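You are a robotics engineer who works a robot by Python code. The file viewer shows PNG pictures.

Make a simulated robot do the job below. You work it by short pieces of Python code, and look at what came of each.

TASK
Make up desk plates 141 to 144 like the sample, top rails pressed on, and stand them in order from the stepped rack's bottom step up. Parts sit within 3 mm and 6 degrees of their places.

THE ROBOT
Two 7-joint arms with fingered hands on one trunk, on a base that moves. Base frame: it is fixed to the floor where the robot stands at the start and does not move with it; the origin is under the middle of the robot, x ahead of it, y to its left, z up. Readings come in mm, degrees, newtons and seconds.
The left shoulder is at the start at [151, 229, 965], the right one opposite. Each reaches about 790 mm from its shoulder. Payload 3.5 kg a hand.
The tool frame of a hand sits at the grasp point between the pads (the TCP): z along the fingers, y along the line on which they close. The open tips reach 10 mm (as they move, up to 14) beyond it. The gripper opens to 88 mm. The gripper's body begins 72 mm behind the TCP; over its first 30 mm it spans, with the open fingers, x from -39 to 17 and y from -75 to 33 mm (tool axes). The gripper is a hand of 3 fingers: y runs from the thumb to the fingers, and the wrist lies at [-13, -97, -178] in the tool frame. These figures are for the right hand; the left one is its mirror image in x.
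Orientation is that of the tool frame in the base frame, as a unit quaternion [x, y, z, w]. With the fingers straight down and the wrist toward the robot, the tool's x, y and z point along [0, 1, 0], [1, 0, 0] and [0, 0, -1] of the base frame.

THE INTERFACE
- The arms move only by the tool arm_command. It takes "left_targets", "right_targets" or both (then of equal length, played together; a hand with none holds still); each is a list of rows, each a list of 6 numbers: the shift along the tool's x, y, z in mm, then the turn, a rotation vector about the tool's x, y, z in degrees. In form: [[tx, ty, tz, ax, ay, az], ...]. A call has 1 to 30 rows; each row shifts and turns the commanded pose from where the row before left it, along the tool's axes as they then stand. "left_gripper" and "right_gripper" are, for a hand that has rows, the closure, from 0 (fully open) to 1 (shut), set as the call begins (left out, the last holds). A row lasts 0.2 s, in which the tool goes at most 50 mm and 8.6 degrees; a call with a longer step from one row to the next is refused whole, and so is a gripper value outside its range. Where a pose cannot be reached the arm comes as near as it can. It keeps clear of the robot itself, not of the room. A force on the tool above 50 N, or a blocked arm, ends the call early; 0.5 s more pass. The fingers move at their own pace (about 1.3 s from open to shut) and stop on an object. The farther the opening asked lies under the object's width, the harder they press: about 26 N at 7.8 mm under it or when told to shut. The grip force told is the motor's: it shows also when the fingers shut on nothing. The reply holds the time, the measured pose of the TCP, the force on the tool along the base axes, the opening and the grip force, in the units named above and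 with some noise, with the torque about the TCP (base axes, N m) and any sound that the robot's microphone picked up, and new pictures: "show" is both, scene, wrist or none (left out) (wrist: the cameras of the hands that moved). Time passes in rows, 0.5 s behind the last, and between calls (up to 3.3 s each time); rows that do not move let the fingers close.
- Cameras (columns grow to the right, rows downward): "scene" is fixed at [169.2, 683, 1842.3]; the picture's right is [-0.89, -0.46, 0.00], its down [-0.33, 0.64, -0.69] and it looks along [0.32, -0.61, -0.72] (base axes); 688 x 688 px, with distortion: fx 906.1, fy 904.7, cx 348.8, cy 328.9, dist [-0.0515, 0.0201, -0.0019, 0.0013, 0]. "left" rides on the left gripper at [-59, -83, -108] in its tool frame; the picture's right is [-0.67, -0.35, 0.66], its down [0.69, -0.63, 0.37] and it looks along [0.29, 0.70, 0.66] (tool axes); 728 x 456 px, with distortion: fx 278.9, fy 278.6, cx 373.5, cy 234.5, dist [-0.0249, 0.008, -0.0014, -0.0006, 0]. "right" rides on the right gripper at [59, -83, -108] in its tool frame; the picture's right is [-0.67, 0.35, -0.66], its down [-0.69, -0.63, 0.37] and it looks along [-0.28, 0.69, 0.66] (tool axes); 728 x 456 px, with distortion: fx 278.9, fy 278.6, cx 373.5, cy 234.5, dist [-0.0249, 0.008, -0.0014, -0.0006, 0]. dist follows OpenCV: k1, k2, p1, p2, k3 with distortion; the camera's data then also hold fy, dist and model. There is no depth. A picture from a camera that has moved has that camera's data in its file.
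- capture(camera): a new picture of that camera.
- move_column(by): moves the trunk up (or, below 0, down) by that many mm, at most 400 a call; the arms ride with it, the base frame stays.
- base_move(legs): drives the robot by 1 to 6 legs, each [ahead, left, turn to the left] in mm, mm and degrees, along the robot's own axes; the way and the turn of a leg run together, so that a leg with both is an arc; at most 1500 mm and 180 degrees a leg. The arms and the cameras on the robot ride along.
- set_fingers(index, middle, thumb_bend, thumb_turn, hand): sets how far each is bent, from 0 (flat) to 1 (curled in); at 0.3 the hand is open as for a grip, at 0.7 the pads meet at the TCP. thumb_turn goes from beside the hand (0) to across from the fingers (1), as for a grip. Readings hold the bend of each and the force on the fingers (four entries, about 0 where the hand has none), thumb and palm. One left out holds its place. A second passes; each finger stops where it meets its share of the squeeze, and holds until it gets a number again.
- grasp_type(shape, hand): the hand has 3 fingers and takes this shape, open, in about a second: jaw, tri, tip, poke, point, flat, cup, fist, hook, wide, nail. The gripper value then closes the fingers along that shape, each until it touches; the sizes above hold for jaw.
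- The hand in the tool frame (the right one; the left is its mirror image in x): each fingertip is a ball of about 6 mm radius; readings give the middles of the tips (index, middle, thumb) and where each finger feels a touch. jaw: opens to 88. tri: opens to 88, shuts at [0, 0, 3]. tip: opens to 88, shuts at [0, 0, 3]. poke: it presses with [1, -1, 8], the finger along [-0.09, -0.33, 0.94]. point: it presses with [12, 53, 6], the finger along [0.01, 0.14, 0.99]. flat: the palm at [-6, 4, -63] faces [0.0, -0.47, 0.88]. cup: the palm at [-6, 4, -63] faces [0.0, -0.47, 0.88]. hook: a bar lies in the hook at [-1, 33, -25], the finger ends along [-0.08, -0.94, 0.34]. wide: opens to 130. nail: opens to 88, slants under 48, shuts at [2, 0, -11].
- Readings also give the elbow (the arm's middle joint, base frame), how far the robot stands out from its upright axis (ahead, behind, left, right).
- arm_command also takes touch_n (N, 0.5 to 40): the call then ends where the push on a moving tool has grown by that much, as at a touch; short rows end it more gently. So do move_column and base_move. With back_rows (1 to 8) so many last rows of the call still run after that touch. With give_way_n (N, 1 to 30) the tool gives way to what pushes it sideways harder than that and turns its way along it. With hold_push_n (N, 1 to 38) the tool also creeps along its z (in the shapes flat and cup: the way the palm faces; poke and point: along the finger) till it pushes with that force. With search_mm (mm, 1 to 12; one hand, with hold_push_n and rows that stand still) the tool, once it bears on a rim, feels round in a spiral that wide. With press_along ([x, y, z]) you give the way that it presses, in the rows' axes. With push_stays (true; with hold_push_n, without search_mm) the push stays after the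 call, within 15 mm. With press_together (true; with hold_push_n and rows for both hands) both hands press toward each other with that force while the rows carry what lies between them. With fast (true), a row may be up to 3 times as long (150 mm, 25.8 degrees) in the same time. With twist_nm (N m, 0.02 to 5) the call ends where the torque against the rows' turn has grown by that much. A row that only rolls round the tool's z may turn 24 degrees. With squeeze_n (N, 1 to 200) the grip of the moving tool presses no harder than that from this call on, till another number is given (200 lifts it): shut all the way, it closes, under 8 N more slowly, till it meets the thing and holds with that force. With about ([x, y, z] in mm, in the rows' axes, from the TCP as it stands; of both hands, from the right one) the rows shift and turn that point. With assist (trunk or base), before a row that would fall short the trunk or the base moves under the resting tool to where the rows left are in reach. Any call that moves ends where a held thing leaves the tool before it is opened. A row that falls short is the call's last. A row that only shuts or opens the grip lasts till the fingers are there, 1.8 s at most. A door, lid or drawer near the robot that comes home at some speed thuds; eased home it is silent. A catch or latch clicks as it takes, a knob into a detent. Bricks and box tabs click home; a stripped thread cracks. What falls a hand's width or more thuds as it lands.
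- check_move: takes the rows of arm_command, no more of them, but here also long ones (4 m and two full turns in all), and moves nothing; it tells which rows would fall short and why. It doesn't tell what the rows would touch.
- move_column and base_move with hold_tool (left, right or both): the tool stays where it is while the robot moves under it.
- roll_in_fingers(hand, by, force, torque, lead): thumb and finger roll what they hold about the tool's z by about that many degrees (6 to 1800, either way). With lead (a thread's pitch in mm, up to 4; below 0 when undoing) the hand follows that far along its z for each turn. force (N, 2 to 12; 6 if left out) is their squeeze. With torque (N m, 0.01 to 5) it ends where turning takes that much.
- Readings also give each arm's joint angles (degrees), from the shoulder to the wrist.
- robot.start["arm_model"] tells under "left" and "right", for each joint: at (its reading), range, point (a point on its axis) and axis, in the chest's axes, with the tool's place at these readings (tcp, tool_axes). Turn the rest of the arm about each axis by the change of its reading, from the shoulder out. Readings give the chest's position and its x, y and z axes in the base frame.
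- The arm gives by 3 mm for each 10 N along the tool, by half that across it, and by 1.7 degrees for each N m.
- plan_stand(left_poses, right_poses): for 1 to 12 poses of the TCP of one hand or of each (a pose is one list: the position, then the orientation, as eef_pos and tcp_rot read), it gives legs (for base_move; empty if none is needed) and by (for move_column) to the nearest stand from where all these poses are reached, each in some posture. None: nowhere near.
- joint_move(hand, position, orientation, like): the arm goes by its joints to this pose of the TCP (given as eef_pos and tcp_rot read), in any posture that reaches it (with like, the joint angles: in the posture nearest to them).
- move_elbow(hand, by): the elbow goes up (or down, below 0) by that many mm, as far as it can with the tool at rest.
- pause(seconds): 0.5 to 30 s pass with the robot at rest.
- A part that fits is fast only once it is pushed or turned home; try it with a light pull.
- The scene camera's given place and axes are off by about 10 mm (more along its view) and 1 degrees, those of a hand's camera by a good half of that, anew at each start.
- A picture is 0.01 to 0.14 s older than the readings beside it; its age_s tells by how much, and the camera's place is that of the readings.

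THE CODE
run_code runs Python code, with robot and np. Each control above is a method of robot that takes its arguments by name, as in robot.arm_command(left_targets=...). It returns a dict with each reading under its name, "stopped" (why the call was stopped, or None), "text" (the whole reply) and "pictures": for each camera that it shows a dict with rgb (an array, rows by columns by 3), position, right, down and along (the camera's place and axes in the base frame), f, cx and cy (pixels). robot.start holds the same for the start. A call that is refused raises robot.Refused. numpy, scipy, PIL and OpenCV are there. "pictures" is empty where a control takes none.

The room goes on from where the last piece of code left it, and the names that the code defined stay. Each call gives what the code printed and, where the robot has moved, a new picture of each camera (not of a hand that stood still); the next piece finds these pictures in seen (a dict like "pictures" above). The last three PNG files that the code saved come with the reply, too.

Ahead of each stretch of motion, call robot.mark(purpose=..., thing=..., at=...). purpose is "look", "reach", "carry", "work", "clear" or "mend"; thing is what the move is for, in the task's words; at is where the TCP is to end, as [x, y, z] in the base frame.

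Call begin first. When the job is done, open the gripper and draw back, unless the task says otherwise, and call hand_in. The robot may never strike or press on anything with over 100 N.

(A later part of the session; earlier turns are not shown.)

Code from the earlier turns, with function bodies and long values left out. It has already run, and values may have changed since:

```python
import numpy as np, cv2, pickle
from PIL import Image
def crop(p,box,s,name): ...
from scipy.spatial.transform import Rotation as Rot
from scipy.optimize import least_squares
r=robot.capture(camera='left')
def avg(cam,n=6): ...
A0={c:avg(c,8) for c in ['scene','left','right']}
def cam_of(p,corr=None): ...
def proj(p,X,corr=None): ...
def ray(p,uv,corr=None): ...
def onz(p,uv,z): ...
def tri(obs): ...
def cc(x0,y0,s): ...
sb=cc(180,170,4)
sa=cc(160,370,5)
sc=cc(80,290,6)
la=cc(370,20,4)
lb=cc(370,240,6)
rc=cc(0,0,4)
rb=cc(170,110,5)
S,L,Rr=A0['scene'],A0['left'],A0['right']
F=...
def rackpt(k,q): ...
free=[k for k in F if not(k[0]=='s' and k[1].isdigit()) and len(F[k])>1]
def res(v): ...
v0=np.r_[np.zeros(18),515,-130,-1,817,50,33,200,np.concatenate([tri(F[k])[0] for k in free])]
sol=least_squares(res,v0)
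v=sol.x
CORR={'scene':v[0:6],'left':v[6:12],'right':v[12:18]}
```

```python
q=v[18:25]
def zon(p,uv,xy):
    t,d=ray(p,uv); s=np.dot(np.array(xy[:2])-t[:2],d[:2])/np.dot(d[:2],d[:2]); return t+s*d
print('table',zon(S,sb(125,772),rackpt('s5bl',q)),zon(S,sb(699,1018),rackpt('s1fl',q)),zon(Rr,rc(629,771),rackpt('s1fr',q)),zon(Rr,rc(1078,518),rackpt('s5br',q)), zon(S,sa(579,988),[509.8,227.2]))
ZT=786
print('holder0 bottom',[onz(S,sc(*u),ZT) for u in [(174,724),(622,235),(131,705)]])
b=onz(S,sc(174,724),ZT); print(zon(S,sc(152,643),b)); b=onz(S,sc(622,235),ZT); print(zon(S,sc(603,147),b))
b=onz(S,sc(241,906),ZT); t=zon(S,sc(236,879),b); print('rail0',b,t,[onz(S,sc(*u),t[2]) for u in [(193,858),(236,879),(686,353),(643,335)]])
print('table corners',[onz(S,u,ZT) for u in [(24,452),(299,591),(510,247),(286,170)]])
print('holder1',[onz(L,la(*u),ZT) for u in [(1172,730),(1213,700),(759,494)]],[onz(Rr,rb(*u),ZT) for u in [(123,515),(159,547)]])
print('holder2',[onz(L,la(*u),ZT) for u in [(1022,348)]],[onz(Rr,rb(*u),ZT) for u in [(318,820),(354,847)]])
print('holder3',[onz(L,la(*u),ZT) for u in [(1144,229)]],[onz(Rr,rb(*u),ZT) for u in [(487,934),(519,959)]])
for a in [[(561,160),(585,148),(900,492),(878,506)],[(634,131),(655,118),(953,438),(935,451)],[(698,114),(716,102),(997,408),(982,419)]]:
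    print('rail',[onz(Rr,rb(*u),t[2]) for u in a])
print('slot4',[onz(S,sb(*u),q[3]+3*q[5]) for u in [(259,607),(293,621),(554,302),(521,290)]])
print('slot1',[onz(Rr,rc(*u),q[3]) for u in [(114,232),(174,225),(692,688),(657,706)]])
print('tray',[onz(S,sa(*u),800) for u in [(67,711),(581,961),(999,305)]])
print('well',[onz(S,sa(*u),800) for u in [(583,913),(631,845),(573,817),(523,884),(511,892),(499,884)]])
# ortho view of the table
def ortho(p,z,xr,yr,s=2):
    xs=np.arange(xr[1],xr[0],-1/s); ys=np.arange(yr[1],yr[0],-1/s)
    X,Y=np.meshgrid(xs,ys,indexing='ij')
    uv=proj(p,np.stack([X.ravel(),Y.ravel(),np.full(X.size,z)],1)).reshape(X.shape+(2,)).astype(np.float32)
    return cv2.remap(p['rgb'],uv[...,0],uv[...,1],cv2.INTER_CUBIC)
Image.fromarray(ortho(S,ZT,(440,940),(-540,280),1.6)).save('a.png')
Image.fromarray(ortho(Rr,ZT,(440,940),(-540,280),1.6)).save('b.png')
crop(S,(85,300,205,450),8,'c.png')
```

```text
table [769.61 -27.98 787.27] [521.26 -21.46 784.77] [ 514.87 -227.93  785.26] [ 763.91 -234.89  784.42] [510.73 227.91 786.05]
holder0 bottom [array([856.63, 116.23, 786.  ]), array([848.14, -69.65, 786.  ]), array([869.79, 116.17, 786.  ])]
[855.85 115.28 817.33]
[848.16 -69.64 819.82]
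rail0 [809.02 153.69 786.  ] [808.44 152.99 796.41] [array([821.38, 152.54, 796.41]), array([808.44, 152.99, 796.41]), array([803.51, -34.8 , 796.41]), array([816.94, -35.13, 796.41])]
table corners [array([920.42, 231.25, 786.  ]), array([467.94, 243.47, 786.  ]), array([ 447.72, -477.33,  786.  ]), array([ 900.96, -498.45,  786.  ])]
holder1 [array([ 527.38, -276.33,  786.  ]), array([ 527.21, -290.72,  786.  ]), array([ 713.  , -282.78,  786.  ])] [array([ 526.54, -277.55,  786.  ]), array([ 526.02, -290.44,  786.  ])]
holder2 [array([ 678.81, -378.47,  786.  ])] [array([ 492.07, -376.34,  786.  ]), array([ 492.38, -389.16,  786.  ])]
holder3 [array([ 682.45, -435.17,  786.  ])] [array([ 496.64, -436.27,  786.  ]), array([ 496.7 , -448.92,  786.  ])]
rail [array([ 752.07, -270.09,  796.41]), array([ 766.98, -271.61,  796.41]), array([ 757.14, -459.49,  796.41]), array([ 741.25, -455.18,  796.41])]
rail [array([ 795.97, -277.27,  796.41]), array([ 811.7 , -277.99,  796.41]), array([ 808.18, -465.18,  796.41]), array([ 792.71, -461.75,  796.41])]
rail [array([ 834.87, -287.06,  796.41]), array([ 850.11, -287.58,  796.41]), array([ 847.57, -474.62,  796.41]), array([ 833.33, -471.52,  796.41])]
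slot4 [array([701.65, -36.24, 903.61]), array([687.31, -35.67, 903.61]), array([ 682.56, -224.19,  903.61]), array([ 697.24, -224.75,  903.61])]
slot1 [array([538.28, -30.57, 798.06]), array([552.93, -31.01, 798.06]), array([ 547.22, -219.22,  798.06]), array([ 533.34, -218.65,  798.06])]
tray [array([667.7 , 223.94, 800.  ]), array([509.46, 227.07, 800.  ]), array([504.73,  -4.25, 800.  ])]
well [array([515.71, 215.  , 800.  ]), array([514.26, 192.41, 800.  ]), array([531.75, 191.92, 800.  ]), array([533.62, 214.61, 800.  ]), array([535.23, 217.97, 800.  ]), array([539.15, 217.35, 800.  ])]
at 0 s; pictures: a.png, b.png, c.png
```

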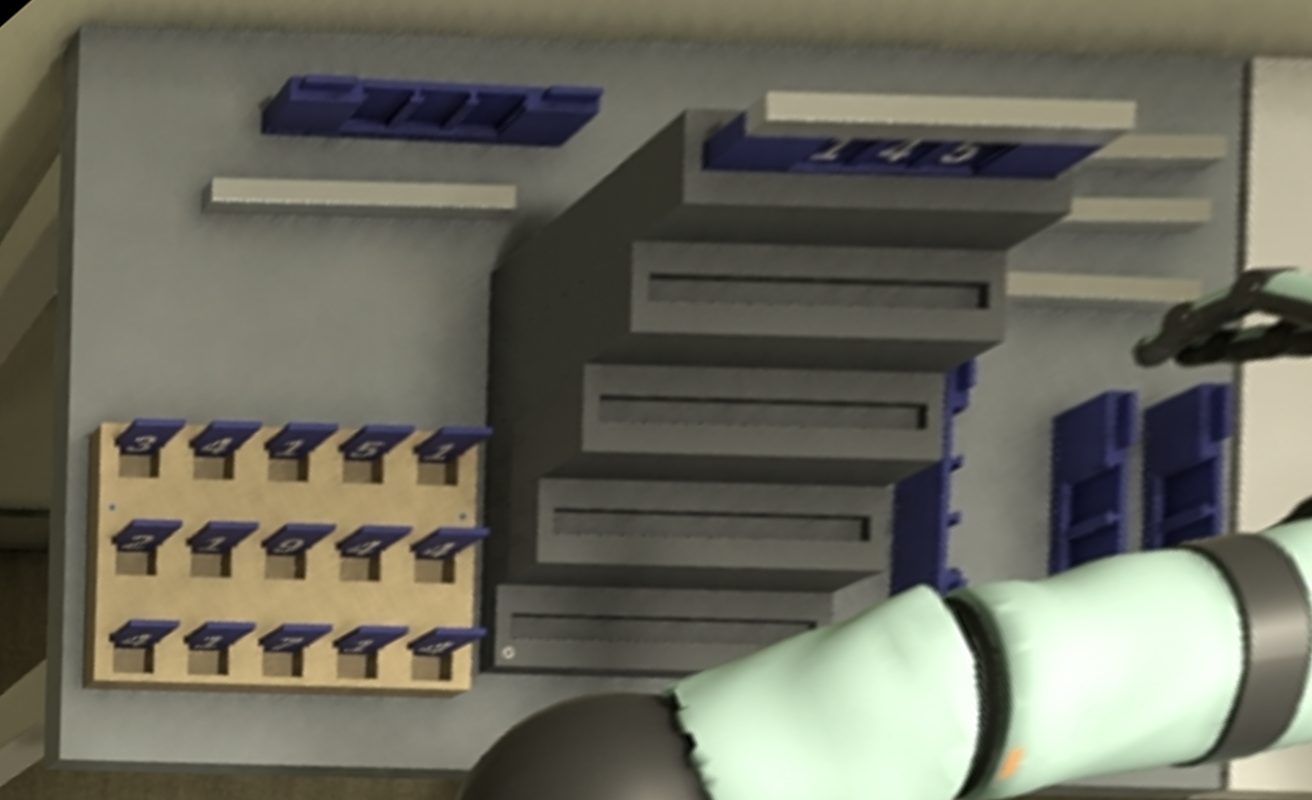

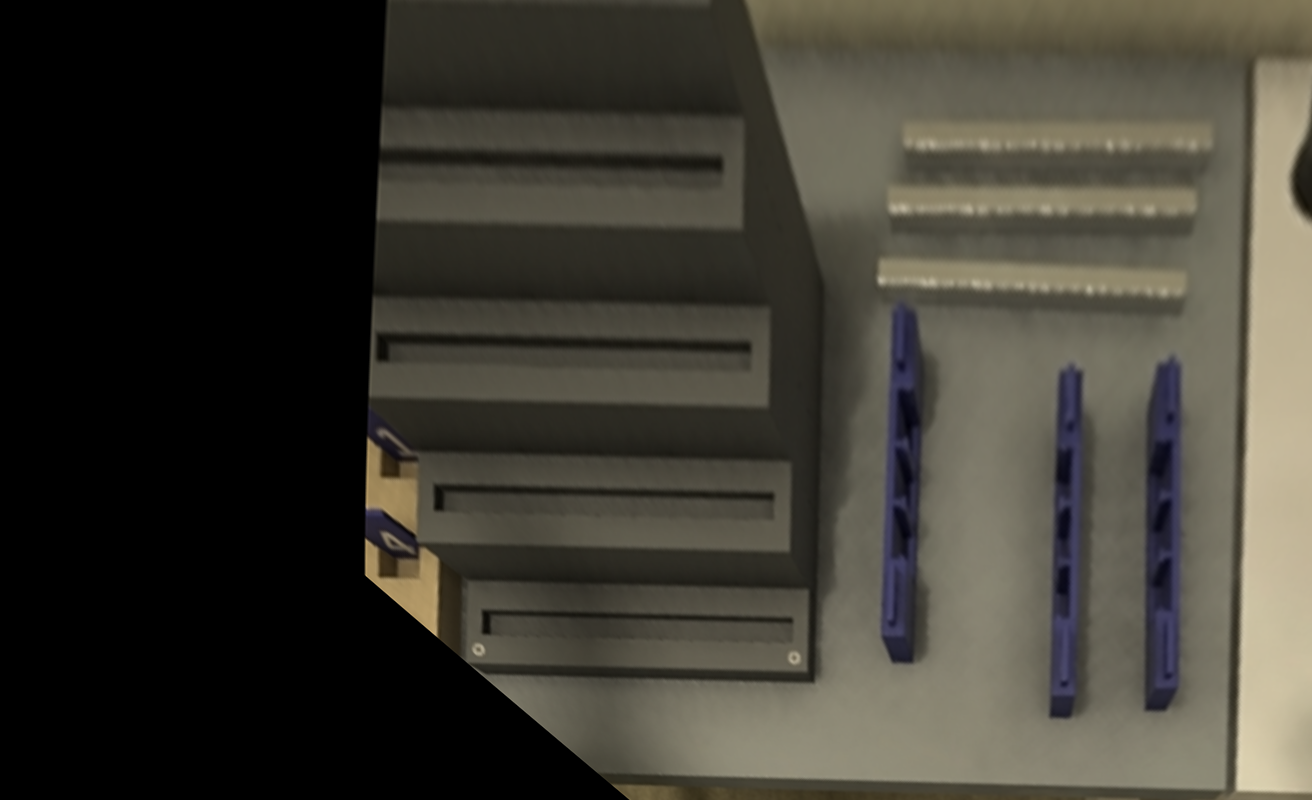

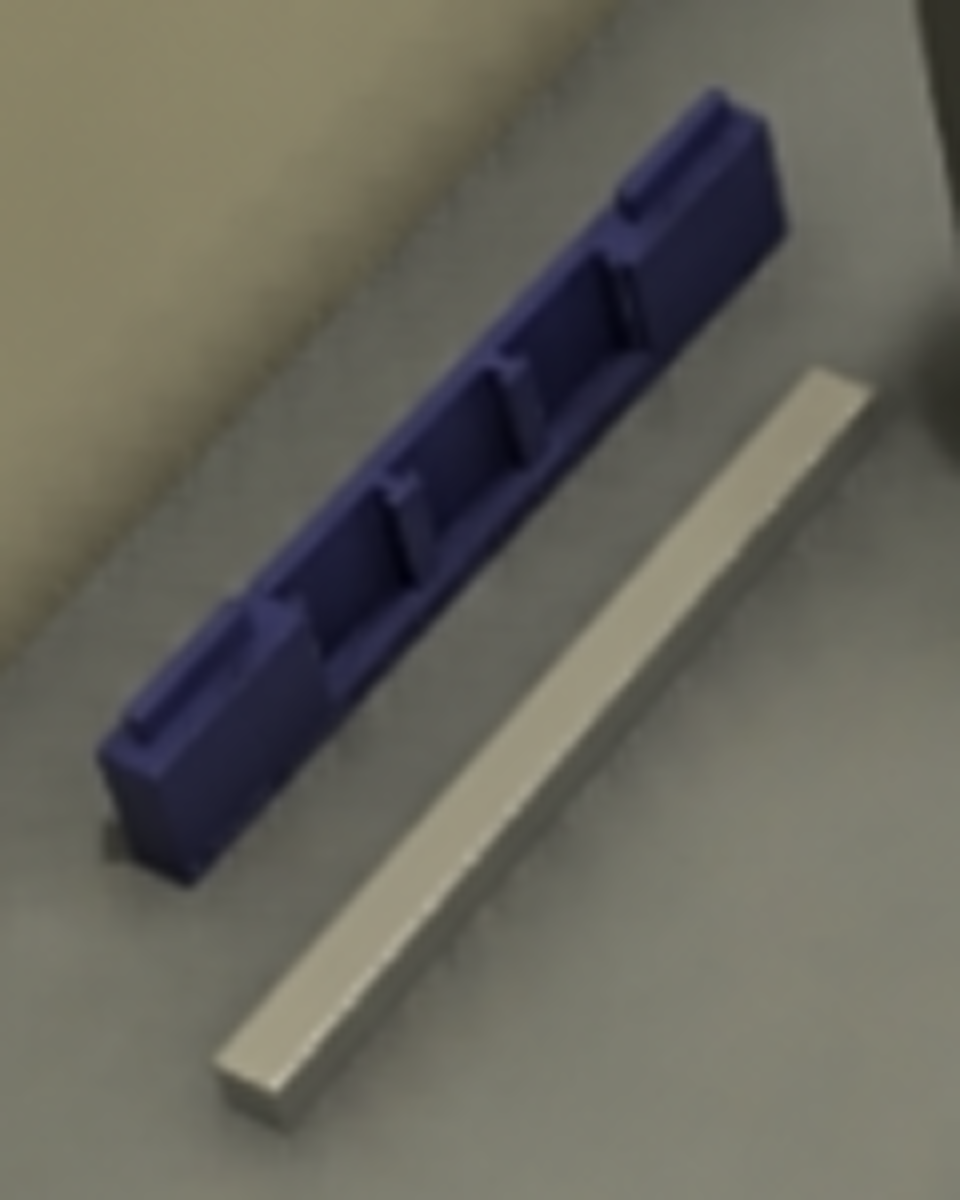

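```python
def Rdown(psi):
    c,s=np.cos(np.radians(psi)),np.sin(np.radians(psi))
    return np.array([[-s,c,0],[c,s,0],[0,0,-1]]).T
def quat(R): return list(Rot.from_matrix(R).as_quat())
def pose(p,psi): return [float(a) for a in p]+quat(Rdown(psi))
print('tile front4 top',tri([(S,sa(499,826)),(L,lb(160,866))]),tri([(S,sa(556,746)),(L,lb(232,814))]))
print('tile front0 top',tri([(S,sa(849,318)),(L,lb(641,524))]),tri([(S,sa(900,235)),(L,lb(728,461))]))
print('tile back0 top',tri([(S,sa(477,153)),(L,lb(422,192))]),tri([(S,sa(534,79)),(L,lb(493,135))]))
crop(S,(60,540,260,688),5,'a.png')
crop(S,(250,505,295,560),18,'b.png')
Lp=[pose((535,205,815),0),pose((535,20,815),0),pose((667,205,815),0),pose((860,50,835),0),pose((860,-10,835),0),pose((812,59,795),0),pose((545,-125,835),0)]
Lp2=[pose((555,-383,835),-90),pose((620,-443,835),-90)]
Rp=[pose((590,-287,835),90),pose((650,-287,835),90),pose((841,-380,795),0),pose((755,-365,795),0),pose((585,-383,835),-90),pose((590,-443,835),-90),pose((545,-125,835),0),pose((695,-130,940),0)]
Rp2=[pose((535,20,815),0),pose((600,20,815),0),pose((667,20,815),0)]
Rp3=[pose((535,205,815),0),pose((667,205,815),0)]
for nm,a,b in [('L',Lp,None),('L+',Lp+Lp2,None),('R',None,Rp),('R+',None,Rp+Rp2),('all',Lp+Lp2,Rp+Rp2),('R++',Lp,Rp+Rp2[:2]+Rp3)]:
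    kw={}
    if a: kw['left_poses']=a
    if b: kw['right_poses']=b
    try: print(nm,robot.plan_stand(**kw)['text'])
    except Exception as e: print(nm,e)
```

```text
tile front4 top (array([536.38, 216.57, 830.12]), [0.1918134647382867, 0.14545311798311936]) (array([536.84, 188.15, 826.17]), [0.1253703772807827, 0.09773381914034275])
tile front0 top (array([532.81,  33.78, 824.36]), [0.542393730316104, 0.5059186863395645]) (array([531.76,   3.86, 826.98]), [0.24195180993309573, 0.2348669876048854])
tile back0 top (array([653.3 ,  30.14, 826.24]), [0.2919571590192364, 0.22306352041013808]) (array([651.24,   0.65, 827.82]), [0.09916013921732288, 0.07827592901962967])
L legs: [[150.0, -75.0, 0.0], [0.0, 0.0, -30.0]]
by: 200.0
L+ legs: [[150.0, -225.0, 0.0]]
by: 100.0
R legs: [[150.0, -150.0, 0.0]]
by: 0.0
R+ legs: [[75.0, -75.0, 0.0], [0.0, 0.0, 15.0]]
by: 0.0
all legs: None
by: None
R++ legs: None
by: None
at 0 s; pictures: scene, a.png, b.png
```

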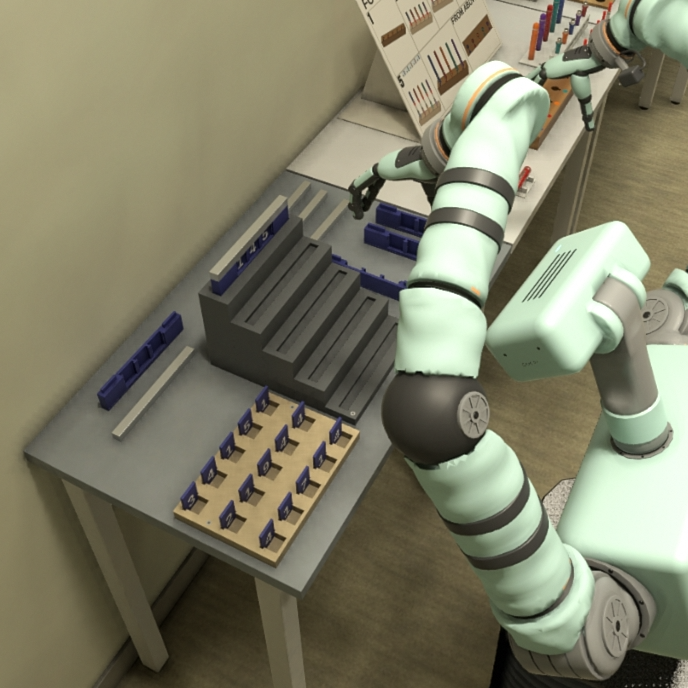

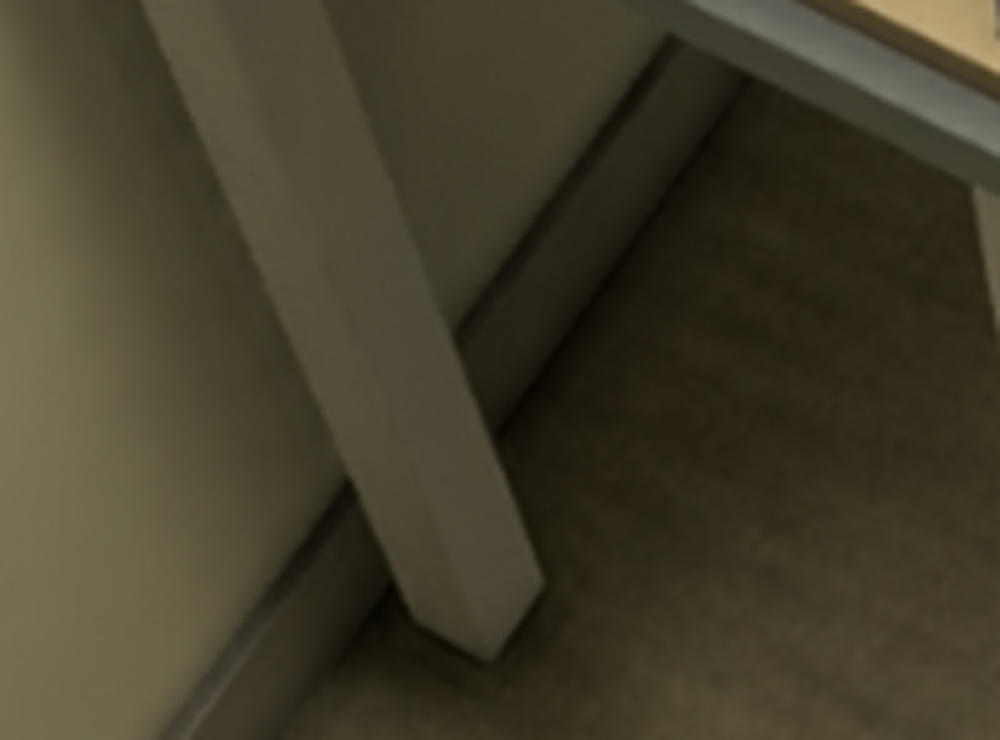

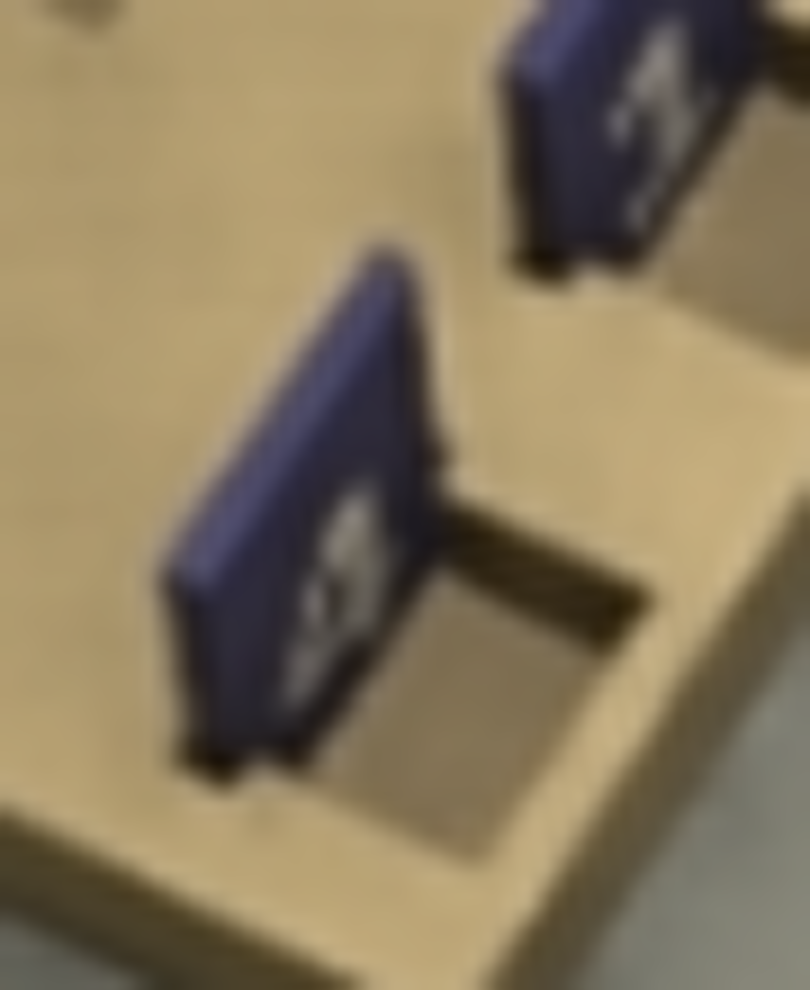

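```python
sw=cc(60,540,5)
print('baseboard',[onz(S,sw(*u),0) for u in [(500,432),(745,90),(385,600)]])
AM=robot.start['arm_model']
def fk(side,qd):
    m=AM[side]; R=np.eye(3); t=np.zeros(3); pts=[]; axs=[]
    for i in range(7):
        p=np.array(m['point'][i]); a=np.array(m['axis'][i]); a=a/np.linalg.norm(a)
        pts.append(R@p+t); axs.append(R@a)
        Ri=Rot.from_rotvec(a*np.radians(qd[i]-m['at'][i])).as_matrix()
        t=R@(p-Ri@p)+t; R=R@Ri
    TA=np.array(m['tool_axes']).T
    U,_,Vt=np.linalg.svd(TA); TA=U@Vt
    return R@np.array(m['tcp'])+t,R@TA,np.array(pts),np.array(axs)
st=robot.start
CP=np.array(st['chest position']); CA=np.array(st['chest axes']).T
for s in ['left','right']:
    p,R,pts,axs=fk(s,st[s+'_joint angles']); print(CA@p+CP,st[s+'_eef_pos']); print((CA@pts.T).T+CP); print((CA@R))
    print('zero',fk(s,np.zeros(7))[2],fk(s,np.zeros(7))[3],fk(s,np.zeros(7))[0])
def rows_to(p0,R0,p1,R1):
    return list(R0.T@(np.array(p1)-p0))+list(np.degrees(Rot.from_matrix(R0.T@R1).as_rotvec()))
pl=np.array(st['left_eef_pos']); Rl=Rot.from_quat(st['left_tcp_rot']).as_matrix()
for tgt in [(535,110,900),(535,110,815),(660,110,815),(750,50,835),(860,23,835)]:
    r=robot.check_move(left_targets=[rows_to(pl,Rl,tgt,Rdown(0))]); print(tgt,r['text'])
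print(r.keys())
```

```text
baseboard [array([920.42, 123.36,   0.  ]), array([913.63, -62.21,   0.  ]), array([921.5 , 206.99,   0.  ])]
[ 459.53  -34.13 1181.92] [464.5, -35.7, 1177.5]
[[ 130.81  172.02  933.59]
 [ 149.67  227.68  966.49]
 [ 199.71  235.49 1041.32]
 [ 314.47  225.28 1220.19]
 [ 340.46  154.3  1279.13]
 [ 362.11  -21.4  1359.43]
 [ 395.34  -21.43 1315.62]]
[[-0.  1.  0.]
 [ 1.  0. -0.]
 [-0.  0. -1.]]
zero [[  36.1   174.4    -0.2 ]
 [  36.08  241.74   -0.33]
 [  36.47  241.62  -90.69]
 [  66.12  241.26 -301.38]
 [  37.59  241.17 -392.89]
 [  38.28  240.88 -587.28]
 [  38.5   240.85 -642.26]] [[ 0.   -0.96 -0.29]
 [ 1.   -0.    0.  ]
 [-0.    0.    1.  ]
 [-0.   -1.    0.  ]
 [-0.    0.    1.  ]
 [-0.   -0.87  0.5 ]
 [-0.    0.    1.  ]] [   9.45  227.98 -787.68]
[ 391.4  -412.63 1108.61] [397.4, -413.9, 1104.5]
[[ 130.84 -173.98  933.61]
 [ 154.85 -236.69  939.3 ]
 [ 117.97 -301.02  990.97]
 [  55.03 -450.32 1128.83]
 [ 126.6  -455.79 1192.41]
 [ 294.   -424.81 1286.2 ]
 [ 327.2  -424.94 1242.38]]
[[ 0.  1.  0.]
 [ 1. -0. -0.]
 [-0.  0. -1.]]
zero [[  35.9  -171.6     0.3 ]
 [  35.79 -238.99    0.39]
 [  36.15 -239.09  -89.99]
 [  65.89 -239.35 -300.65]
 [  37.41 -239.45 -392.21]
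 [  38.17 -239.65 -586.57]
 [  38.37 -239.73 -641.56]] [[-0.   -0.95  0.3 ]
 [-1.    0.   -0.  ]
 [ 0.   -0.   -1.  ]
 [-0.   -1.    0.  ]
 [ 0.   -0.   -1.  ]
 [ 0.   -0.87 -0.5 ]
 [ 0.   -0.   -1.  ]] [   9.32 -227.26 -787.05]
(535, 110, 900) every row is in reach
left fingertips at the last pose, as now bent (base frame): [[584.0, 107.0, 900.0], [585.0, 121.0, 899.0], [485.0, 112.0, 901.0]]
(535, 110, 815) every row is in reach
left fingertips at the last pose, as now bent (base frame): [[584.0, 107.0, 815.0], [585.0, 121.0, 814.0], [485.0, 112.0, 816.0]]
(660, 110, 815) every row is in reach
left fingertips at the last pose, as now bent (base frame): [[709.0, 107.0, 815.0], [710.0, 121.0, 814.0], [610.0, 112.0, 816.0]]
(750, 50, 835) every row is in reach
left fingertips at the last pose, as now bent (base frame): [[799.0, 47.0, 836.0], [800.0, 61.0, 835.0], [700.0, 52.0, 836.0]]
(860, 23, 835) left hand would fall short: row 1 (row 1: the arm is stretched; short by 80.0 mm and 0.0 degrees; no clear posture reaches the last pose from here; it does with the base 100.0 mm ahead and 0.0 to the left; with assist the robot looks for a place from which the rows are in reach)
left fingertips at the last pose, as now bent (base frame): [[909.0, 20.0, 836.0], [910.0, 34.0, 835.0], [810.0, 25.0, 837.0]]
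dict_keys(['stopped', 'text', 'left hand would fall short', 'left fingertips at the last pose, as now bent (base frame)', 'pictures'])
at 0 s; pictures: scene
```

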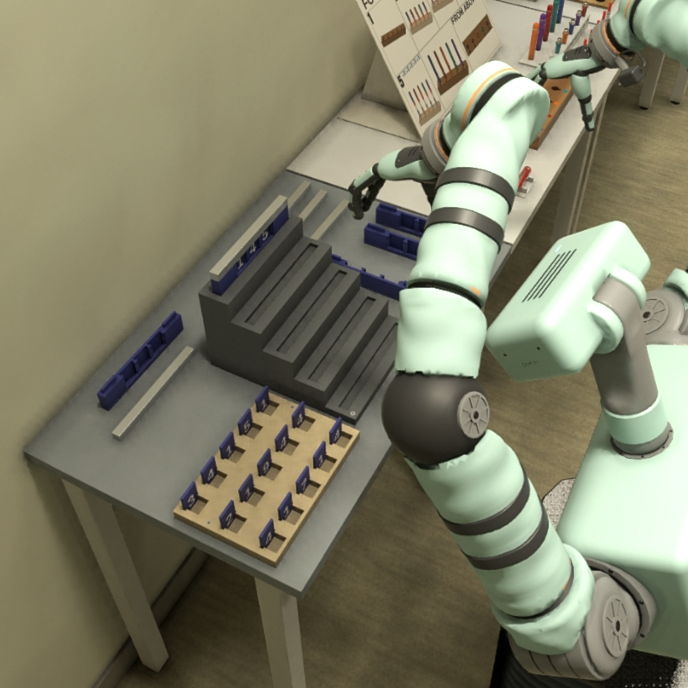

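```python
def rodr(a,th):
    K=np.array([[0,-a[2],a[1]],[a[2],0,-a[0]],[-a[1],a[0],0]]); return np.eye(3)+np.sin(th)*K+(1-np.cos(th))*K@K
_M={}
for s in AM:
    m=AM[s]; ax=np.array(m['axis']); ax/=np.linalg.norm(ax,axis=1)[:,None]
    TA=np.array(m['tool_axes']).T; U,_,Vt=np.linalg.svd(TA)
    _M[s]=(np.array(m['point']),ax,np.array(m['at']),np.array(m['tcp']),U@Vt,np.array(m['range']))
def fk(side,qd):
    P,AX,at,tcp,TA,rg=_M[side]; R=np.eye(3); t=np.zeros(3); pts=np.zeros((7,3)); axs=np.zeros((7,3))
    for i in range(7):
        pts[i]=R@P[i]+t; axs[i]=R@AX[i]
        Ri=rodr(AX[i],np.radians(qd[i]-at[i])); t=R@(P[i]-Ri@P[i])+t; R=R@Ri
    return R@tcp+t,R@TA,pts,axs
def ik(side,p,R,q0,cp,ca,iters=60,center=0.15):
    rg=_M[side][5]; pc=ca.T@(np.array(p)-cp); Rc=ca.T@R; q=np.array(q0,float); mid=rg.mean(1); half=(rg[:,1]-rg[:,0])/2
    for it in range(iters):
        pp,RR,pts,axs=fk(side,q)
        e=np.r_[pc-pp,200*cv2.Rodrigues(Rc@RR.T)[0].ravel()]
        J=np.vstack([np.cross(axs,pp-pts).T,200*axs.T])
        Jp=J.T@np.linalg.inv(J@J.T+25*np.eye(6))
        g=-((q-mid)/half)**5*center*(it<iters-8)
        dq=np.degrees(Jp@e+(np.eye(7)-Jp@J)@g); mx=np.abs(dq).max()
        if mx>20: dq*=20/mx
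        q=np.clip(q+dq,rg[:,0],rg[:,1])
    return q,np.linalg.norm(e),(ca@pts.T).T+cp
def margin(side,q):
    rg=_M[side][5]; return np.minimum(q-rg[:,0],rg[:,1]-q).min()
rng=np.random.default_rng(0)
def sols(side,p,psi,cp,ca,n=14):
    rg=_M[side][5]; out=[]
    for i in range(n):
        q,e,pts=ik(side,p,Rdown(psi),rng.uniform(rg[:,0]*.8,rg[:,1]*.8),cp,ca)
        if e<1.5 and not any(np.abs(q-o[0]).max()<25 for o in out): out.append((q,pts))
    return out
import time;t0=time.time()
cp=CP+[150,-130,0]
for side,p,psi in [('left',(535,205,815),0),('left',(535,20,815),0),('left',(860,23,835),0),('left',(545,-125,835),0),('left',(585,-383,835),-90),('left',(620,-443,835),-90),('right',(620,-287,835),90),('right',(585,-383,835),-90),('right',(841,-380,795),0),('right',(535,20,815),0),('right',(600,110,815),0),('right',(545,-125,835),0)]:
    print(side,p,psi)
    for q_,pts in sols(side,p,psi,cp,CA): print('   ',np.round(q_),'m',round(margin(side,q_)),'elb',np.round(pts[3]),'wr',np.round(pts[5]))
print(time.time()-t0)
```

```text
left (535, 205, 815) 0
left (535, 20, 815) 0
left (860, 23, 835) 0
    [  98.   53.  -49.   87.   87. -102.   82.] m 57 elb [578. 238. 929.] wr [ 763.   36. 1013.]
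    [  84.    7.   14.   86.   44. -135.   55.] m 29 elb [570.  59. 801.] wr [ 763.   36. 1013.]
    [ 122.   61.  -88.   88. -127.   75. -141.] m 31 elb [ 564.  242. 1029.] wr [ 763.   36. 1013.]
left (545, -125, 835) 0
    [149.  43. -92. 139. 112. -99. 160.] m 5 elb [ 548.  126. 1139.] wr [ 448. -112. 1013.]
    [ 147.   43.  -91.  139. -130.  101.  -83.] m 5 elb [ 552.  127. 1134.] wr [ 448. -112. 1013.]
left (585, -383, 835) -90
    [108.   3. -50.  80.  99. -91.  30.] m 26 elb [582. -20. 907.] wr [ 598. -286. 1013.]
    [ 113.    7.  -56.   80. -125.   83.  160.] m 12 elb [589. -10. 932.] wr [ 598. -286. 1013.]
    [ 161.    9. -118.   80.  -12.   30.  134.] m 9 elb [ 503.  -46. 1139.] wr [ 598. -286. 1013.]
left (620, -443, 835) -90
    [117.  -8. -47.  51. 100. -85.  12.] m 15 elb [549. -82. 938.] wr [ 633. -346. 1013.]
    [ 160.   -9. -133.   51. -146.  -48.  -38.] m 10 elb [ 478. -116. 1087.] wr [ 633. -346. 1013.]
    [141.   0. -94.  51. -61.  53. 146.] m 23 elb [ 540.  -76. 1040.] wr [ 633. -346. 1013.]
    [ 123.   -4.  -61.   51. -111.   75.  148.] m 19 elb [556. -73. 966.] wr [ 633. -346. 1013.]
right (620, -287, 835) 90
    [-42. 131.  73. 114. 154. -60. -34.] m 10 elb [ 440. -591. 1061.] wr [ 633. -384. 1013.]
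    [ 77.  77. -32. 122. 139. -88.  -2.] m 22 elb [ 481. -612.  928.] wr [ 633. -384. 1013.]
    [105.  89. -69. 123. -74.  68. 125.] m 21 elb [ 463. -616. 1011.] wr [ 633. -384. 1013.]
    [-19. 137.  45. 115. -39.  52. 104.] m 10 elb [ 432. -567. 1106.] wr [ 633. -384. 1013.]
    [  71.   69.  -21.  121. -103.   99.  125.] m 23 elb [ 491. -600.  887.] wr [ 633. -384. 1013.]
    [ 158.  -16.  134.  122.  -39. -137. -101.] m 7 elb [ 484. -148. 1081.] wr [ 633. -384. 1013.]
right (585, -383, 835) -90
    [ 146.   75. -110.  134. -125.  133.  -59.] m 10 elb [ 494. -546. 1108.] wr [ 572. -286. 1013.]
right (841, -380, 795) 0
    [  91.  -10.   54.   95.    8. -120.    7.] m 13 elb [ 554. -247.  815.] wr [ 744. -393.  973.]
    [ 120.   75.  -97.   96. -123.   62. -140.] m 32 elb [ 521. -564. 1028.] wr [ 744. -393.  973.]
    [ 87.  -7.  48.  95. 109. 124. 108.] m 16 elb [ 554. -266.  799.] wr [ 744. -393.  973.]
    [  92.   71.  -56.   95. -141.   84. -155.] m 17 elb [ 525. -576.  942.] wr [ 744. -393.  973.]
    [116.  75. -90.  96.  90. -65.  74.] m 48 elb [ 521. -568. 1015.] wr [ 744. -393.  973.]
    [ 108.  -17.   80.   96.  -16. -103.  -15.] m 6 elb [ 553. -199.  881.] wr [ 744. -393.  973.]
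right (535, 20, 815) 0
    [ 150.   13.  -90.  108. -126.  100.  -83.] m 20 elb [ 535. -235. 1112.] wr [438.   7. 993.]
    [151.  13. -91. 108. 116. -99. 158.] m 14 elb [ 533. -234. 1116.] wr [438.   7. 993.]
    [ 118.    5.  -66.  107.  164.  164. -139.] m 0 elb [ 584. -237.  951.] wr [438.   7. 993.]
right (600, 110, 815) 0
    [ 143.   -0.  -88.   75.  111. -102.  139.] m 23 elb [ 531. -182. 1054.] wr [503.  97. 993.]
    [ 146.   -0.  -91.   75. -127.   98. -102.] m 23 elb [ 525. -180. 1065.] wr [503.  97. 993.]
    [ 113.  -10.  -56.   75.  155.  148. -150.] m 9 elb [ 543. -175.  912.] wr [503.  97. 993.]
right (545, -125, 835) 0
    [149.  40. -92. 137. 113. -99. 160.] m 7 elb [ 549. -375. 1140.] wr [ 448. -138. 1013.]
2.5031282901763916
at 0 s; pictures: none, as the robot has not moved
```

```python
LP=[((533,64,820),0),((535,203,820),0),((655,203,820),0),((860,-7,840),-2),((860,53,840),-2),((812,59,795),0),((545,-125,835),0),((645,-127,905),0),((555,-383,840),-90),((620,-443,840),-90),((755,-365,795),-3),((802,-371,795),-1)]
RP=[((532,18,820),0),((652,16,820),0),((590,-287,840),90),((650,-287,840),90),((841,-380,795),0),((695,-129,940),0)]
def scan(side,PS,cp,ca):
    ms=[]
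    for p,psi in PS:
        q,e,pts=ik(side,p,Rdown(psi),[120,40,-75,95,100,-90,80],cp,ca,iters=35)
        ms.append(margin(side,q) if e<1.5 else -round(e))
    return np.round(ms).astype(int)
for dz in [0,100,170]:
  for bx in [120,170]:
    for by in [-150,-200,-250]:
        cp=CP+[bx,by,dz]; print(dz,bx,by,scan('left',LP,cp,CA),scan('right',RP,cp,CA))
print(robot.plan_stand(left_poses=[pose(*a) for a in LP])['text'])
print(robot.plan_stand(left_poses=[pose(*a) for a in LP],right_poses=[pose(*a) for a in RP])['text'])
print(robot.plan_stand(right_poses=[pose(*a) for a in RP])['text'])
```

```text
0 120 -150 [-113  -38   17   60   63   49    6   27   35   20   20  -24] [19 38 22 25 57 33]
0 120 -200 [-109    3   23   62   65   49  -11   21   45   31   33   24] [23 27 22 31 58 32]
0 120 -250 [-79   3  27  65  67  51 -50  17  38  41  44  37] [16 14 25 36 60 31]
0 170 -150 [-212  -78    7   51   49   35   -6   18   36   23   26   17] [12 30 11 24 43 28]
0 170 -200 [-199  -28   14   50   50   36  -63   12   39   33   37   32] [16 28 11 25 43 27]
0 170 -250 [-133  -55   17   50   52   38 -111    7   29   43   47   43] [14 17 14 27 45 26]
100 120 -150 [-129  -45   17   66   64   50    5   22   34   19   15  -29] [12 33 20 35 59 40]
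100 120 -200 [-126    2   23   64   64   51  -17   16   43   30   29   19] [18 23 21 36 60 41]
100 120 -250 [-91  11  30  64  67  53 -61  11  37  40  40  34] [10 10 24 38 62 40]
100 170 -150 [-316 -121    7   50   48   37  -21   13   34   22   21   12] [ 5 26  9 23 44 30]
100 170 -200 [-289  -38   13   48   49   37  -62    6   38   32   33   27] [10 23 10 23 45 36]
100 170 -250 [-191    4   21   49   51   39 -130    1   28   41   42   38] [ 8 12 13 26 47 35]
170 120 -150 [-72   0  21  69  67  55   6  22  32  15  -2 -42] [11 30 23 38 64 38]
170 120 -200 [-68   7  27  67  68  56   2  16  42  28  24 -22] [16 19 24 39 65 44]
170 120 -250 [-38  15  34  67  70  58 -25  11  40  38  36  28] [ 6  5 27 41 67 44]
170 170 -150 [-156  -64   12   53   51   42  -41   13   32   20   16   -7] [ 1 27 12 26 49 28]
170 170 -200 [-157    1   17   51   52   42  -34    6   41   30   28   22] [ 8 19 13 26 50 32]
170 170 -250 [-114   10   25   52   54   44  -81    1   31   40   38   34] [ 3  7 16 29 52 34]
legs: [[0.0, -225.0, 0.0], [0.0, 0.0, -30.0]]
by: 0.0
legs: None
by: None
legs: [[150.0, 0.0, 0.0]]
by: 0.0
at 0 s; pictures: scene
```

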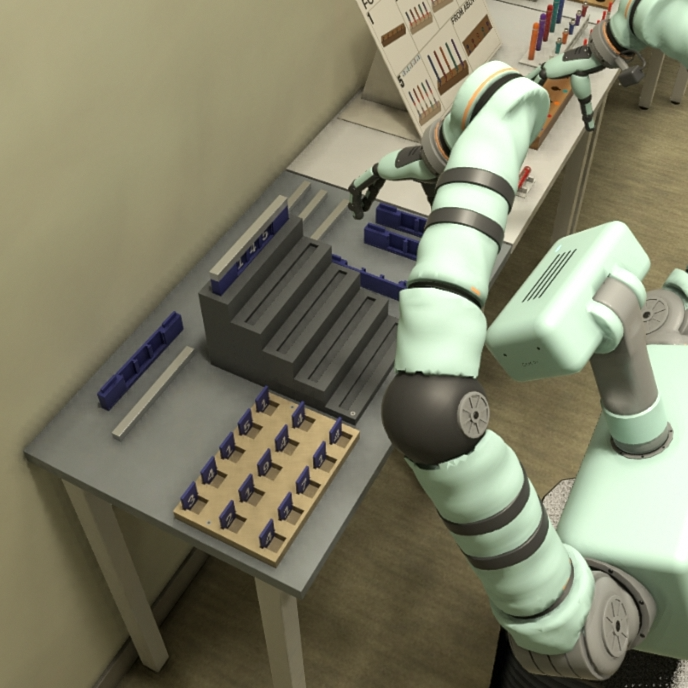

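```python
RP1=[((533,64,820),0),((532,18,820),0),((532,18,900),0),((652,16,820),0),((590,-287,840),90),((650,-287,840),90),((590,-287,900),90),((841,-380,795),0),((545,-125,830),0),((545,-125,900),0),((540,-130,900),45)]
LP1=[((655,110,820),0),((655,157,820),0),((595,203,820),0),((860,-7,840),-2),((860,53,840),-2),((812,59,795),0),((595,-126,870),0),((595,50,930),0)]
for bx in [100,115,130]:
    for by in [-60,-100,-140]:
        cp=CP+[bx,by,0]; print(bx,by,scan('left',LP1,cp,CA),scan('right',RP1,cp,CA))
LP2=[((594,17,820),0),((594,63,820),0),((535,157,820),0),((535,203,820),0),((655,203,820),0),((555,-383,840),-90),((620,-443,840),-90),((755,-365,795),-3),((802,-371,795),-1),((645,-127,905),0),((695,-129,940),0),((560,-130,950),-40)]
for bx in [80,100,120]:
    for by in [-290,-330,-370]:
        cp=CP+[bx,by,0]; print(bx,by,scan('left',LP2,cp,CA))
print(robot.plan_stand(left_poses=[pose(*a) for a in LP1],right_poses=[pose(*a) for a in RP1])['text'])
print(robot.plan_stand(left_poses=[pose(*a) for a in LP2])['text'])
```

```text
100 -60 [15 15  3 56 58 58 30 15] [20 18 19 41 13 15  6 68  3  8  7]
100 -100 [15 15  5 57 60 56 26 12] [22 19 19 40 19 20 11 65  9 13 10]
100 -140 [15 17  8 59 62 55 20 11] [25 22 19 39 24 24 16 64 15 19 15]
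115 -60 [12 11 -3 56 58 53 28 12] [18 15 17 38 13 15  5 62  0  5  4]
115 -100 [11 12  2 57 60 51 24  9] [20 17 17 38 19 19 11 60  6 11  8]
115 -140 [12 14  5 59 62 50 18  8] [23 19 17 38 23 24 16 59 13 17 12]
130 -60 [  9   8 -26  55  58  49  26   9] [ 15  13  15  35  12  14   4  58 -12   3   2]
130 -100 [ 8  9 -8 57 60 47 22  7] [18 15 15 35 19 19 10 55  4  9  5]
130 -140 [ 9 11  3 59 62 46 15  5] [21 17 16 37 20 24 16 54 11 15 10]
80 -290 [ 9 13 11 11 34 40 45 48 40 23 38 16]
80 -330 [12 18 11 11 34 34 47 55 49 22 37 17]
80 -370 [17 23 11 13 35 30 44 57 56 22 37 19]
100 -290 [ 5  9  7  7 30 36 47 50 43 19 33 13]
100 -330 [ 9 14  7  8 30 30 48 54 51 18 32 13]
100 -370 [13 20  8  9 31 26 45 53 57 18 33 15]
120 -290 [ 1  5  3  3 26 32 48 52 46 15 29  9]
120 -330 [ 5 10  3  4 26 26 49 53 54 14 28 10]
120 -370 [10 16  4  6 28 21 43 48 56 14 28 12]
legs: [[150.0, -75.0, 0.0]]
by: 100.0
legs: [[150.0, -375.0, 0.0]]
by: 0.0
at 0 s; pictures: scene
```

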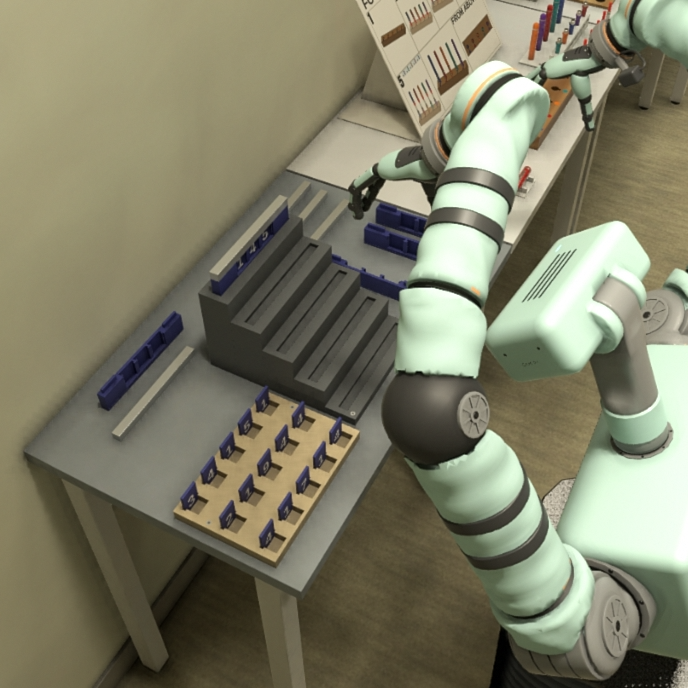

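```python
from scipy.spatial.transform import Slerp
ST={}; LOG=[]
def upd(r,tag=''):
    for k,v_ in r.items():
        if k not in('pictures','text','stopped'): ST[k]=v_
    LOG.append((tag,{k:v_ for k,v_ in r.items() if k!='pictures'})); return r
upd(robot.start)
def cur(side): return np.array(ST[side+'_eef_pos'],float),Rot.from_quat(ST[side+'_tcp_rot']).as_matrix()
def psi_of(R): return float(np.degrees(np.arctan2(R[1,1],R[0,1])))
def tilt_of(R): return np.degrees(Rot.from_matrix(R@Rdown(psi_of(R)).T).as_rotvec())[:2]
def dense(p0,R0,wps,blend=25):
    # polyline through waypoints (p,R) with rounded corners
    P=[np.array(p0,float)]+[np.array(w[0],float) for w in wps]
    Rs=[R0]+[(Rdown(w[1]) if np.isscalar(w[1]) else w[1]) for w in wps]
    n=len(P); sl=Slerp(np.arange(n),Rot.from_matrix(np.array(Rs)))
    Ls=[max(np.linalg.norm(P[i+1]-P[i]),1e-6) for i in range(n-1)]
    def at(u):
        i=min(int(u),n-2); return P[i]+(P[i+1]-P[i])*(u-i)
    us=np.linspace(0,n-1,200*(n-1)+1); pts=np.array([at(u) for u in us])
    for i in range(1,n-1):
        b=wps[i-1][2] if len(wps[i-1])>2 else blend
        if b<=0: continue
        a0=min(.5,b/Ls[i-1]); a1=min(.5,b/Ls[i]); A=at(i-a0); B=at(i+a1)
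        for j in np.where((us>i-a0)&(us<i+a1))[0]:
            t=(.5*(us[j]-i+a0)/a0) if us[j]<i else (.5+.5*(us[j]-i)/a1)
            pts[j]=(1-t)**2*A+2*t*(1-t)*P[i]+t*t*B
    return pts,sl(us)
def plan(side,wps,step=36,rot=7.0,n=None,start=None,blend=25,ease=True):
    p0,R0=start if start is not None else cur(side)
    pts,rs=dense(p0,R0,wps,blend)
    c=np.maximum(np.linalg.norm(np.diff(pts,axis=0),axis=1)/step,np.degrees((rs[:-1].inv()*rs[1:]).magnitude())/rot)+1e-9
    s=np.r_[0,np.cumsum(c)]
    if n is None: n=int(np.ceil(s[-1]+(1.6 if ease else 0)))
    n=max(n,1); w=np.ones(n)
    if ease and n>=4: w[0]=w[-1]=.45; w[1]=w[-2]=.8
    tt=np.r_[0,np.cumsum(w)]/w.sum()*s[-1]; idx=np.interp(tt,s,np.arange(len(s)))
    pp=np.stack([np.interp(idx,np.arange(len(s)),pts[:,k]) for k in range(3)],1); RR=Slerp(np.arange(len(s)),rs)(np.clip(idx,0,len(s)-1)).as_matrix()
    return [[float(x) for x in rows_to(pp[i],RR[i],pp[i+1],RR[i+1])] for i in range(n)]
def brief(r,sides=('left','right')):
    print('t',r.get('clock'),'stopped:',r['stopped'])
    for s in sides:
        if s+'_eef_pos' not in r: continue
        p,R=cur(s); print(s,p,'psi %.2f'%psi_of(R),'tilt',tilt_of(R),'F',r.get(s+'_force'),'gap',r.get(s+'_finger_gap'),'grip',r.get(s+'_grip_force'),'elbow',r.get(s+'_elbow'),'q',np.round(r.get(s+'_joint angles')))
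    std=set(robot.start.keys())
    for k in r:
        if k not in std: print('  >>',k,r[k])
sh=np.array([100,-130,0])
lr=plan('left',[(np.array([620,0,1120])-sh,0),(np.array([650,250,1000])-sh,0)],n=22)
rr=plan('right',[(np.array([530,-300,1060])-sh,0,80),(np.array([533,0,960])-sh,0,60),(np.array([533,64,900])-sh,-1.4)],n=22)
print(np.abs(np.array(rr)).max(0))
print(robot.check_move(left_targets=lr,right_targets=rr)['text'])
```

```text
[31.02  4.14 19.98  0.01  0.01  0.49]
right hand would fall short: row 12, 13, 14, 15, 16, 17, 18, 19, 20, 21, 22 (row 12: the arm would meet the robot's body; short by 11.0 mm and 0.0 degrees; the last pose is in reach with the trunk moved by 50.0 mm; with assist the robot looks for a place from which the rows are in reach)
left fingertips at the last pose, as now bent (base frame): [[598.0, 376.0, 1000.0], [599.0, 390.0, 999.0], [499.0, 381.0, 1001.0]]
right fingertips at the last pose, as now bent (base frame): [[480.0, 200.0, 899.0], [481.0, 186.0, 898.0], [381.0, 197.0, 900.0]]
at 0 s; pictures: scene
```

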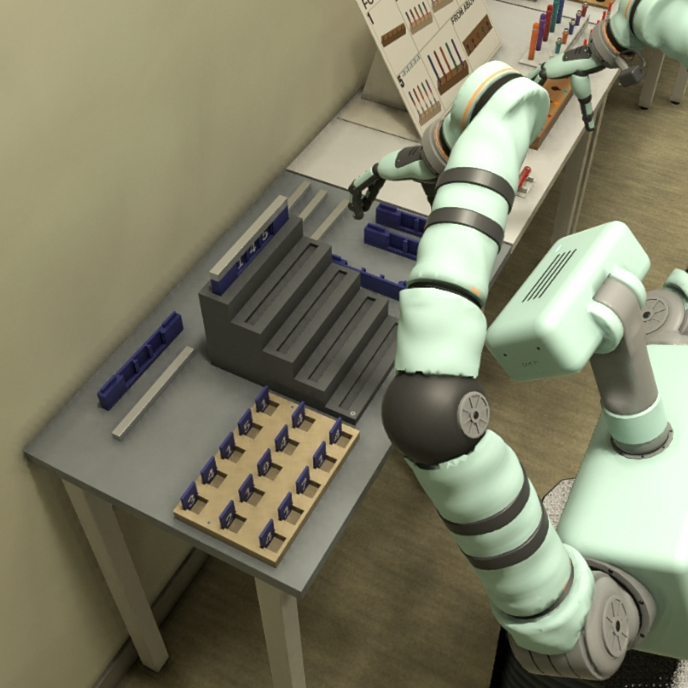

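```python
print('head',[ (lambda t,d:t+d*(0-t[1])/d[1])(*ray(S,u)) for u in [(570,295),(505,350),(625,245)]])
def chk(sh,lw,rw):
    kw={}
    n=max(len(lw),len(rw))
    for s,w in(('left',lw),('right',rw)):
        p,R=cur(s); rows=[]
        for i in range(n):
            a=w[min(i,len(w)-1)]; p1=np.array(a[0])-sh; R1=Rdown(a[1]); rows.append([float(x) for x in rows_to(p,R,p1,R1)]); p,R=p1,R1
        kw[s+'_targets']=rows
    t=robot.check_move(**kw)['text']; print([l for l in t.split('\n') if 'fingertips' not in l])
lw=[((650,50,1050),0),((650,250,1000),0)]
for sh in [np.array([100,-130,0]),np.array([90,-90,0])]:
    chk(sh,lw,[((530,-400,950),0),((530,-250,900),0),((533,-100,890),0),((533,64,890),0),((533,64,820),0)])
    chk(sh,lw,[((580,-400,950),0),((580,-250,920),0),((580,-100,920),0),((580,18,900),0),((533,18,820),0)])
    chk(sh,lw,[((580,-400,950),0),((600,-250,920),0),((600,-100,920),0),((652,18,900),0),((652,18,820),0)])
    chk(sh,lw,[((580,-400,950),0),((600,-287,900),90),((590,-287,840),90),((650,-287,840),90)])
    chk(sh,lw,[((580,-400,950),0),((545,-125,900),0),((545,-125,830),0)])
```

```text
head [array([ 262.8 ,    0.  , 1182.34]), array([ 319.01,    0.  , 1069.51]), array([ 223.86,    0.  , 1266.09])]
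["right hand would fall short: row 4, 5 (row 4: the arm would meet the robot's body; short by 18.0 mm and 0.0 degrees; another posture of the arm reaches the last pose; with assist the robot looks for a place from which the rows are in reach)"]
['every row is in reach']
['every row is in reach']
['every row is in reach']
['every row is in reach']
['every row is in reach']
['every row is in reach']
['every row is in reach']
['every row is in reach']
['every row is in reach']
at 0 s; pictures: scene
```

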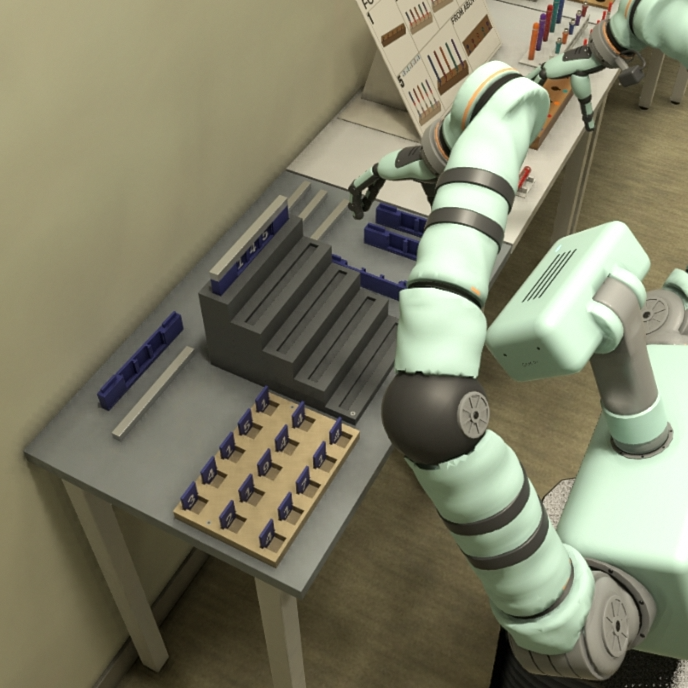

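```python
robot.mark(purpose='reach',thing='digit tile 1 for desk plate 141 (taking the stand at the table)',at=[533,64,822])
r=upd(robot.move_column(by=100)); brief(r); print(r['chest position'],r['chest axes'],r['trunk travel left (down, up)'],r['stands out'])
CP=np.array(ST['chest position']); CA=np.array(ST['chest axes']).T
print('shoulder',CA@np.array([36,241,0])+CP)
for bx in [120,140,160,180]:
    for by in [-60,-100,-140]:
        cp=CP+[bx,by,0]; print(bx,by,scan('left',LP1,cp,CA),scan('right',RP1,cp,CA))
```

```text
t 1.8 stopped: None
left [ 467.5  -34.9 1275.7] psi 0.08 tilt [-0.08  0.24] F [-0.3, 0.4, -0.1] gap 87.4 grip 0.1 elbow [265.6, 225.2, 1344.6] q [ 159.   38.  -88.   69.  148. -116.  103.]
right [ 397.6 -412.7 1203.1] psi 0.08 tilt [0.08 0.08] F [-0.9, 0.2, -0.5] gap 87.9 grip 0.1 elbow [38.5, -461.5, 1256.1] q [ 57. 137. -16. 101. 156. -90.  39.]
[46.8, -2.9, 1066.3] [[0.9692, 0.0004, -0.2463], [0.0, 1.0, 0.0016], [0.2463, -0.0015, 0.9692]] [-150.0, 305.0] [531.0, 234.0, 295.0, 535.0]
shoulder [  81.69  238.11 1057.82]
120 -60 [24 23 11 43 51 64 32 13] [19 16 21 45 29 28 22 58  9  8  7]
120 -100 [23 24 13 49 55 69 30 10] [22 18 23 38 34 32 27 61 15 13 10]
120 -140 [24 25 16 53 56 69 23  8] [21 21 25 30 34 36 32 62 19 19 15]
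140 -60 [20 19  6 52 61 65 27  8] [14 11 17 40 29 28 22 67  6  4  3]
140 -100 [19 19  8 58 64 63 26  6] [18 14 19 38 30 32 28 69 12 10  7]
140 -140 [19 21 12 63 65 62 20  4] [20 17 22 31 29 37 28 70 13 16 11]
160 -60 [15 14  2 56 65 59 23  4] [10  7 13 35 27 28 22 68  3  1 -7]
160 -100 [14 15  4 62 70 57 23  1] [14 10 16 37 25 33 24 66  9  7  3]
160 -140 [15 16  8 67 69 55 16  0] [19 13 19 31 24 38 23 65  8 13  8]
180 -60 [ 11  10 -14  59  66  53  18   1] [  6   2  10  30  22  29  21  61  -2 -17 -37]
180 -100 [ 10  10   1  65  63  51  18 -18] [11  6 13 32 20 34 19 59  3  4 -6]
180 -140 [ 10  12   4  64  62  50  13 -31] [15 10 16 31 19 34 18 58  3 10  4]
at 2 s; pictures: scene, right, left
```

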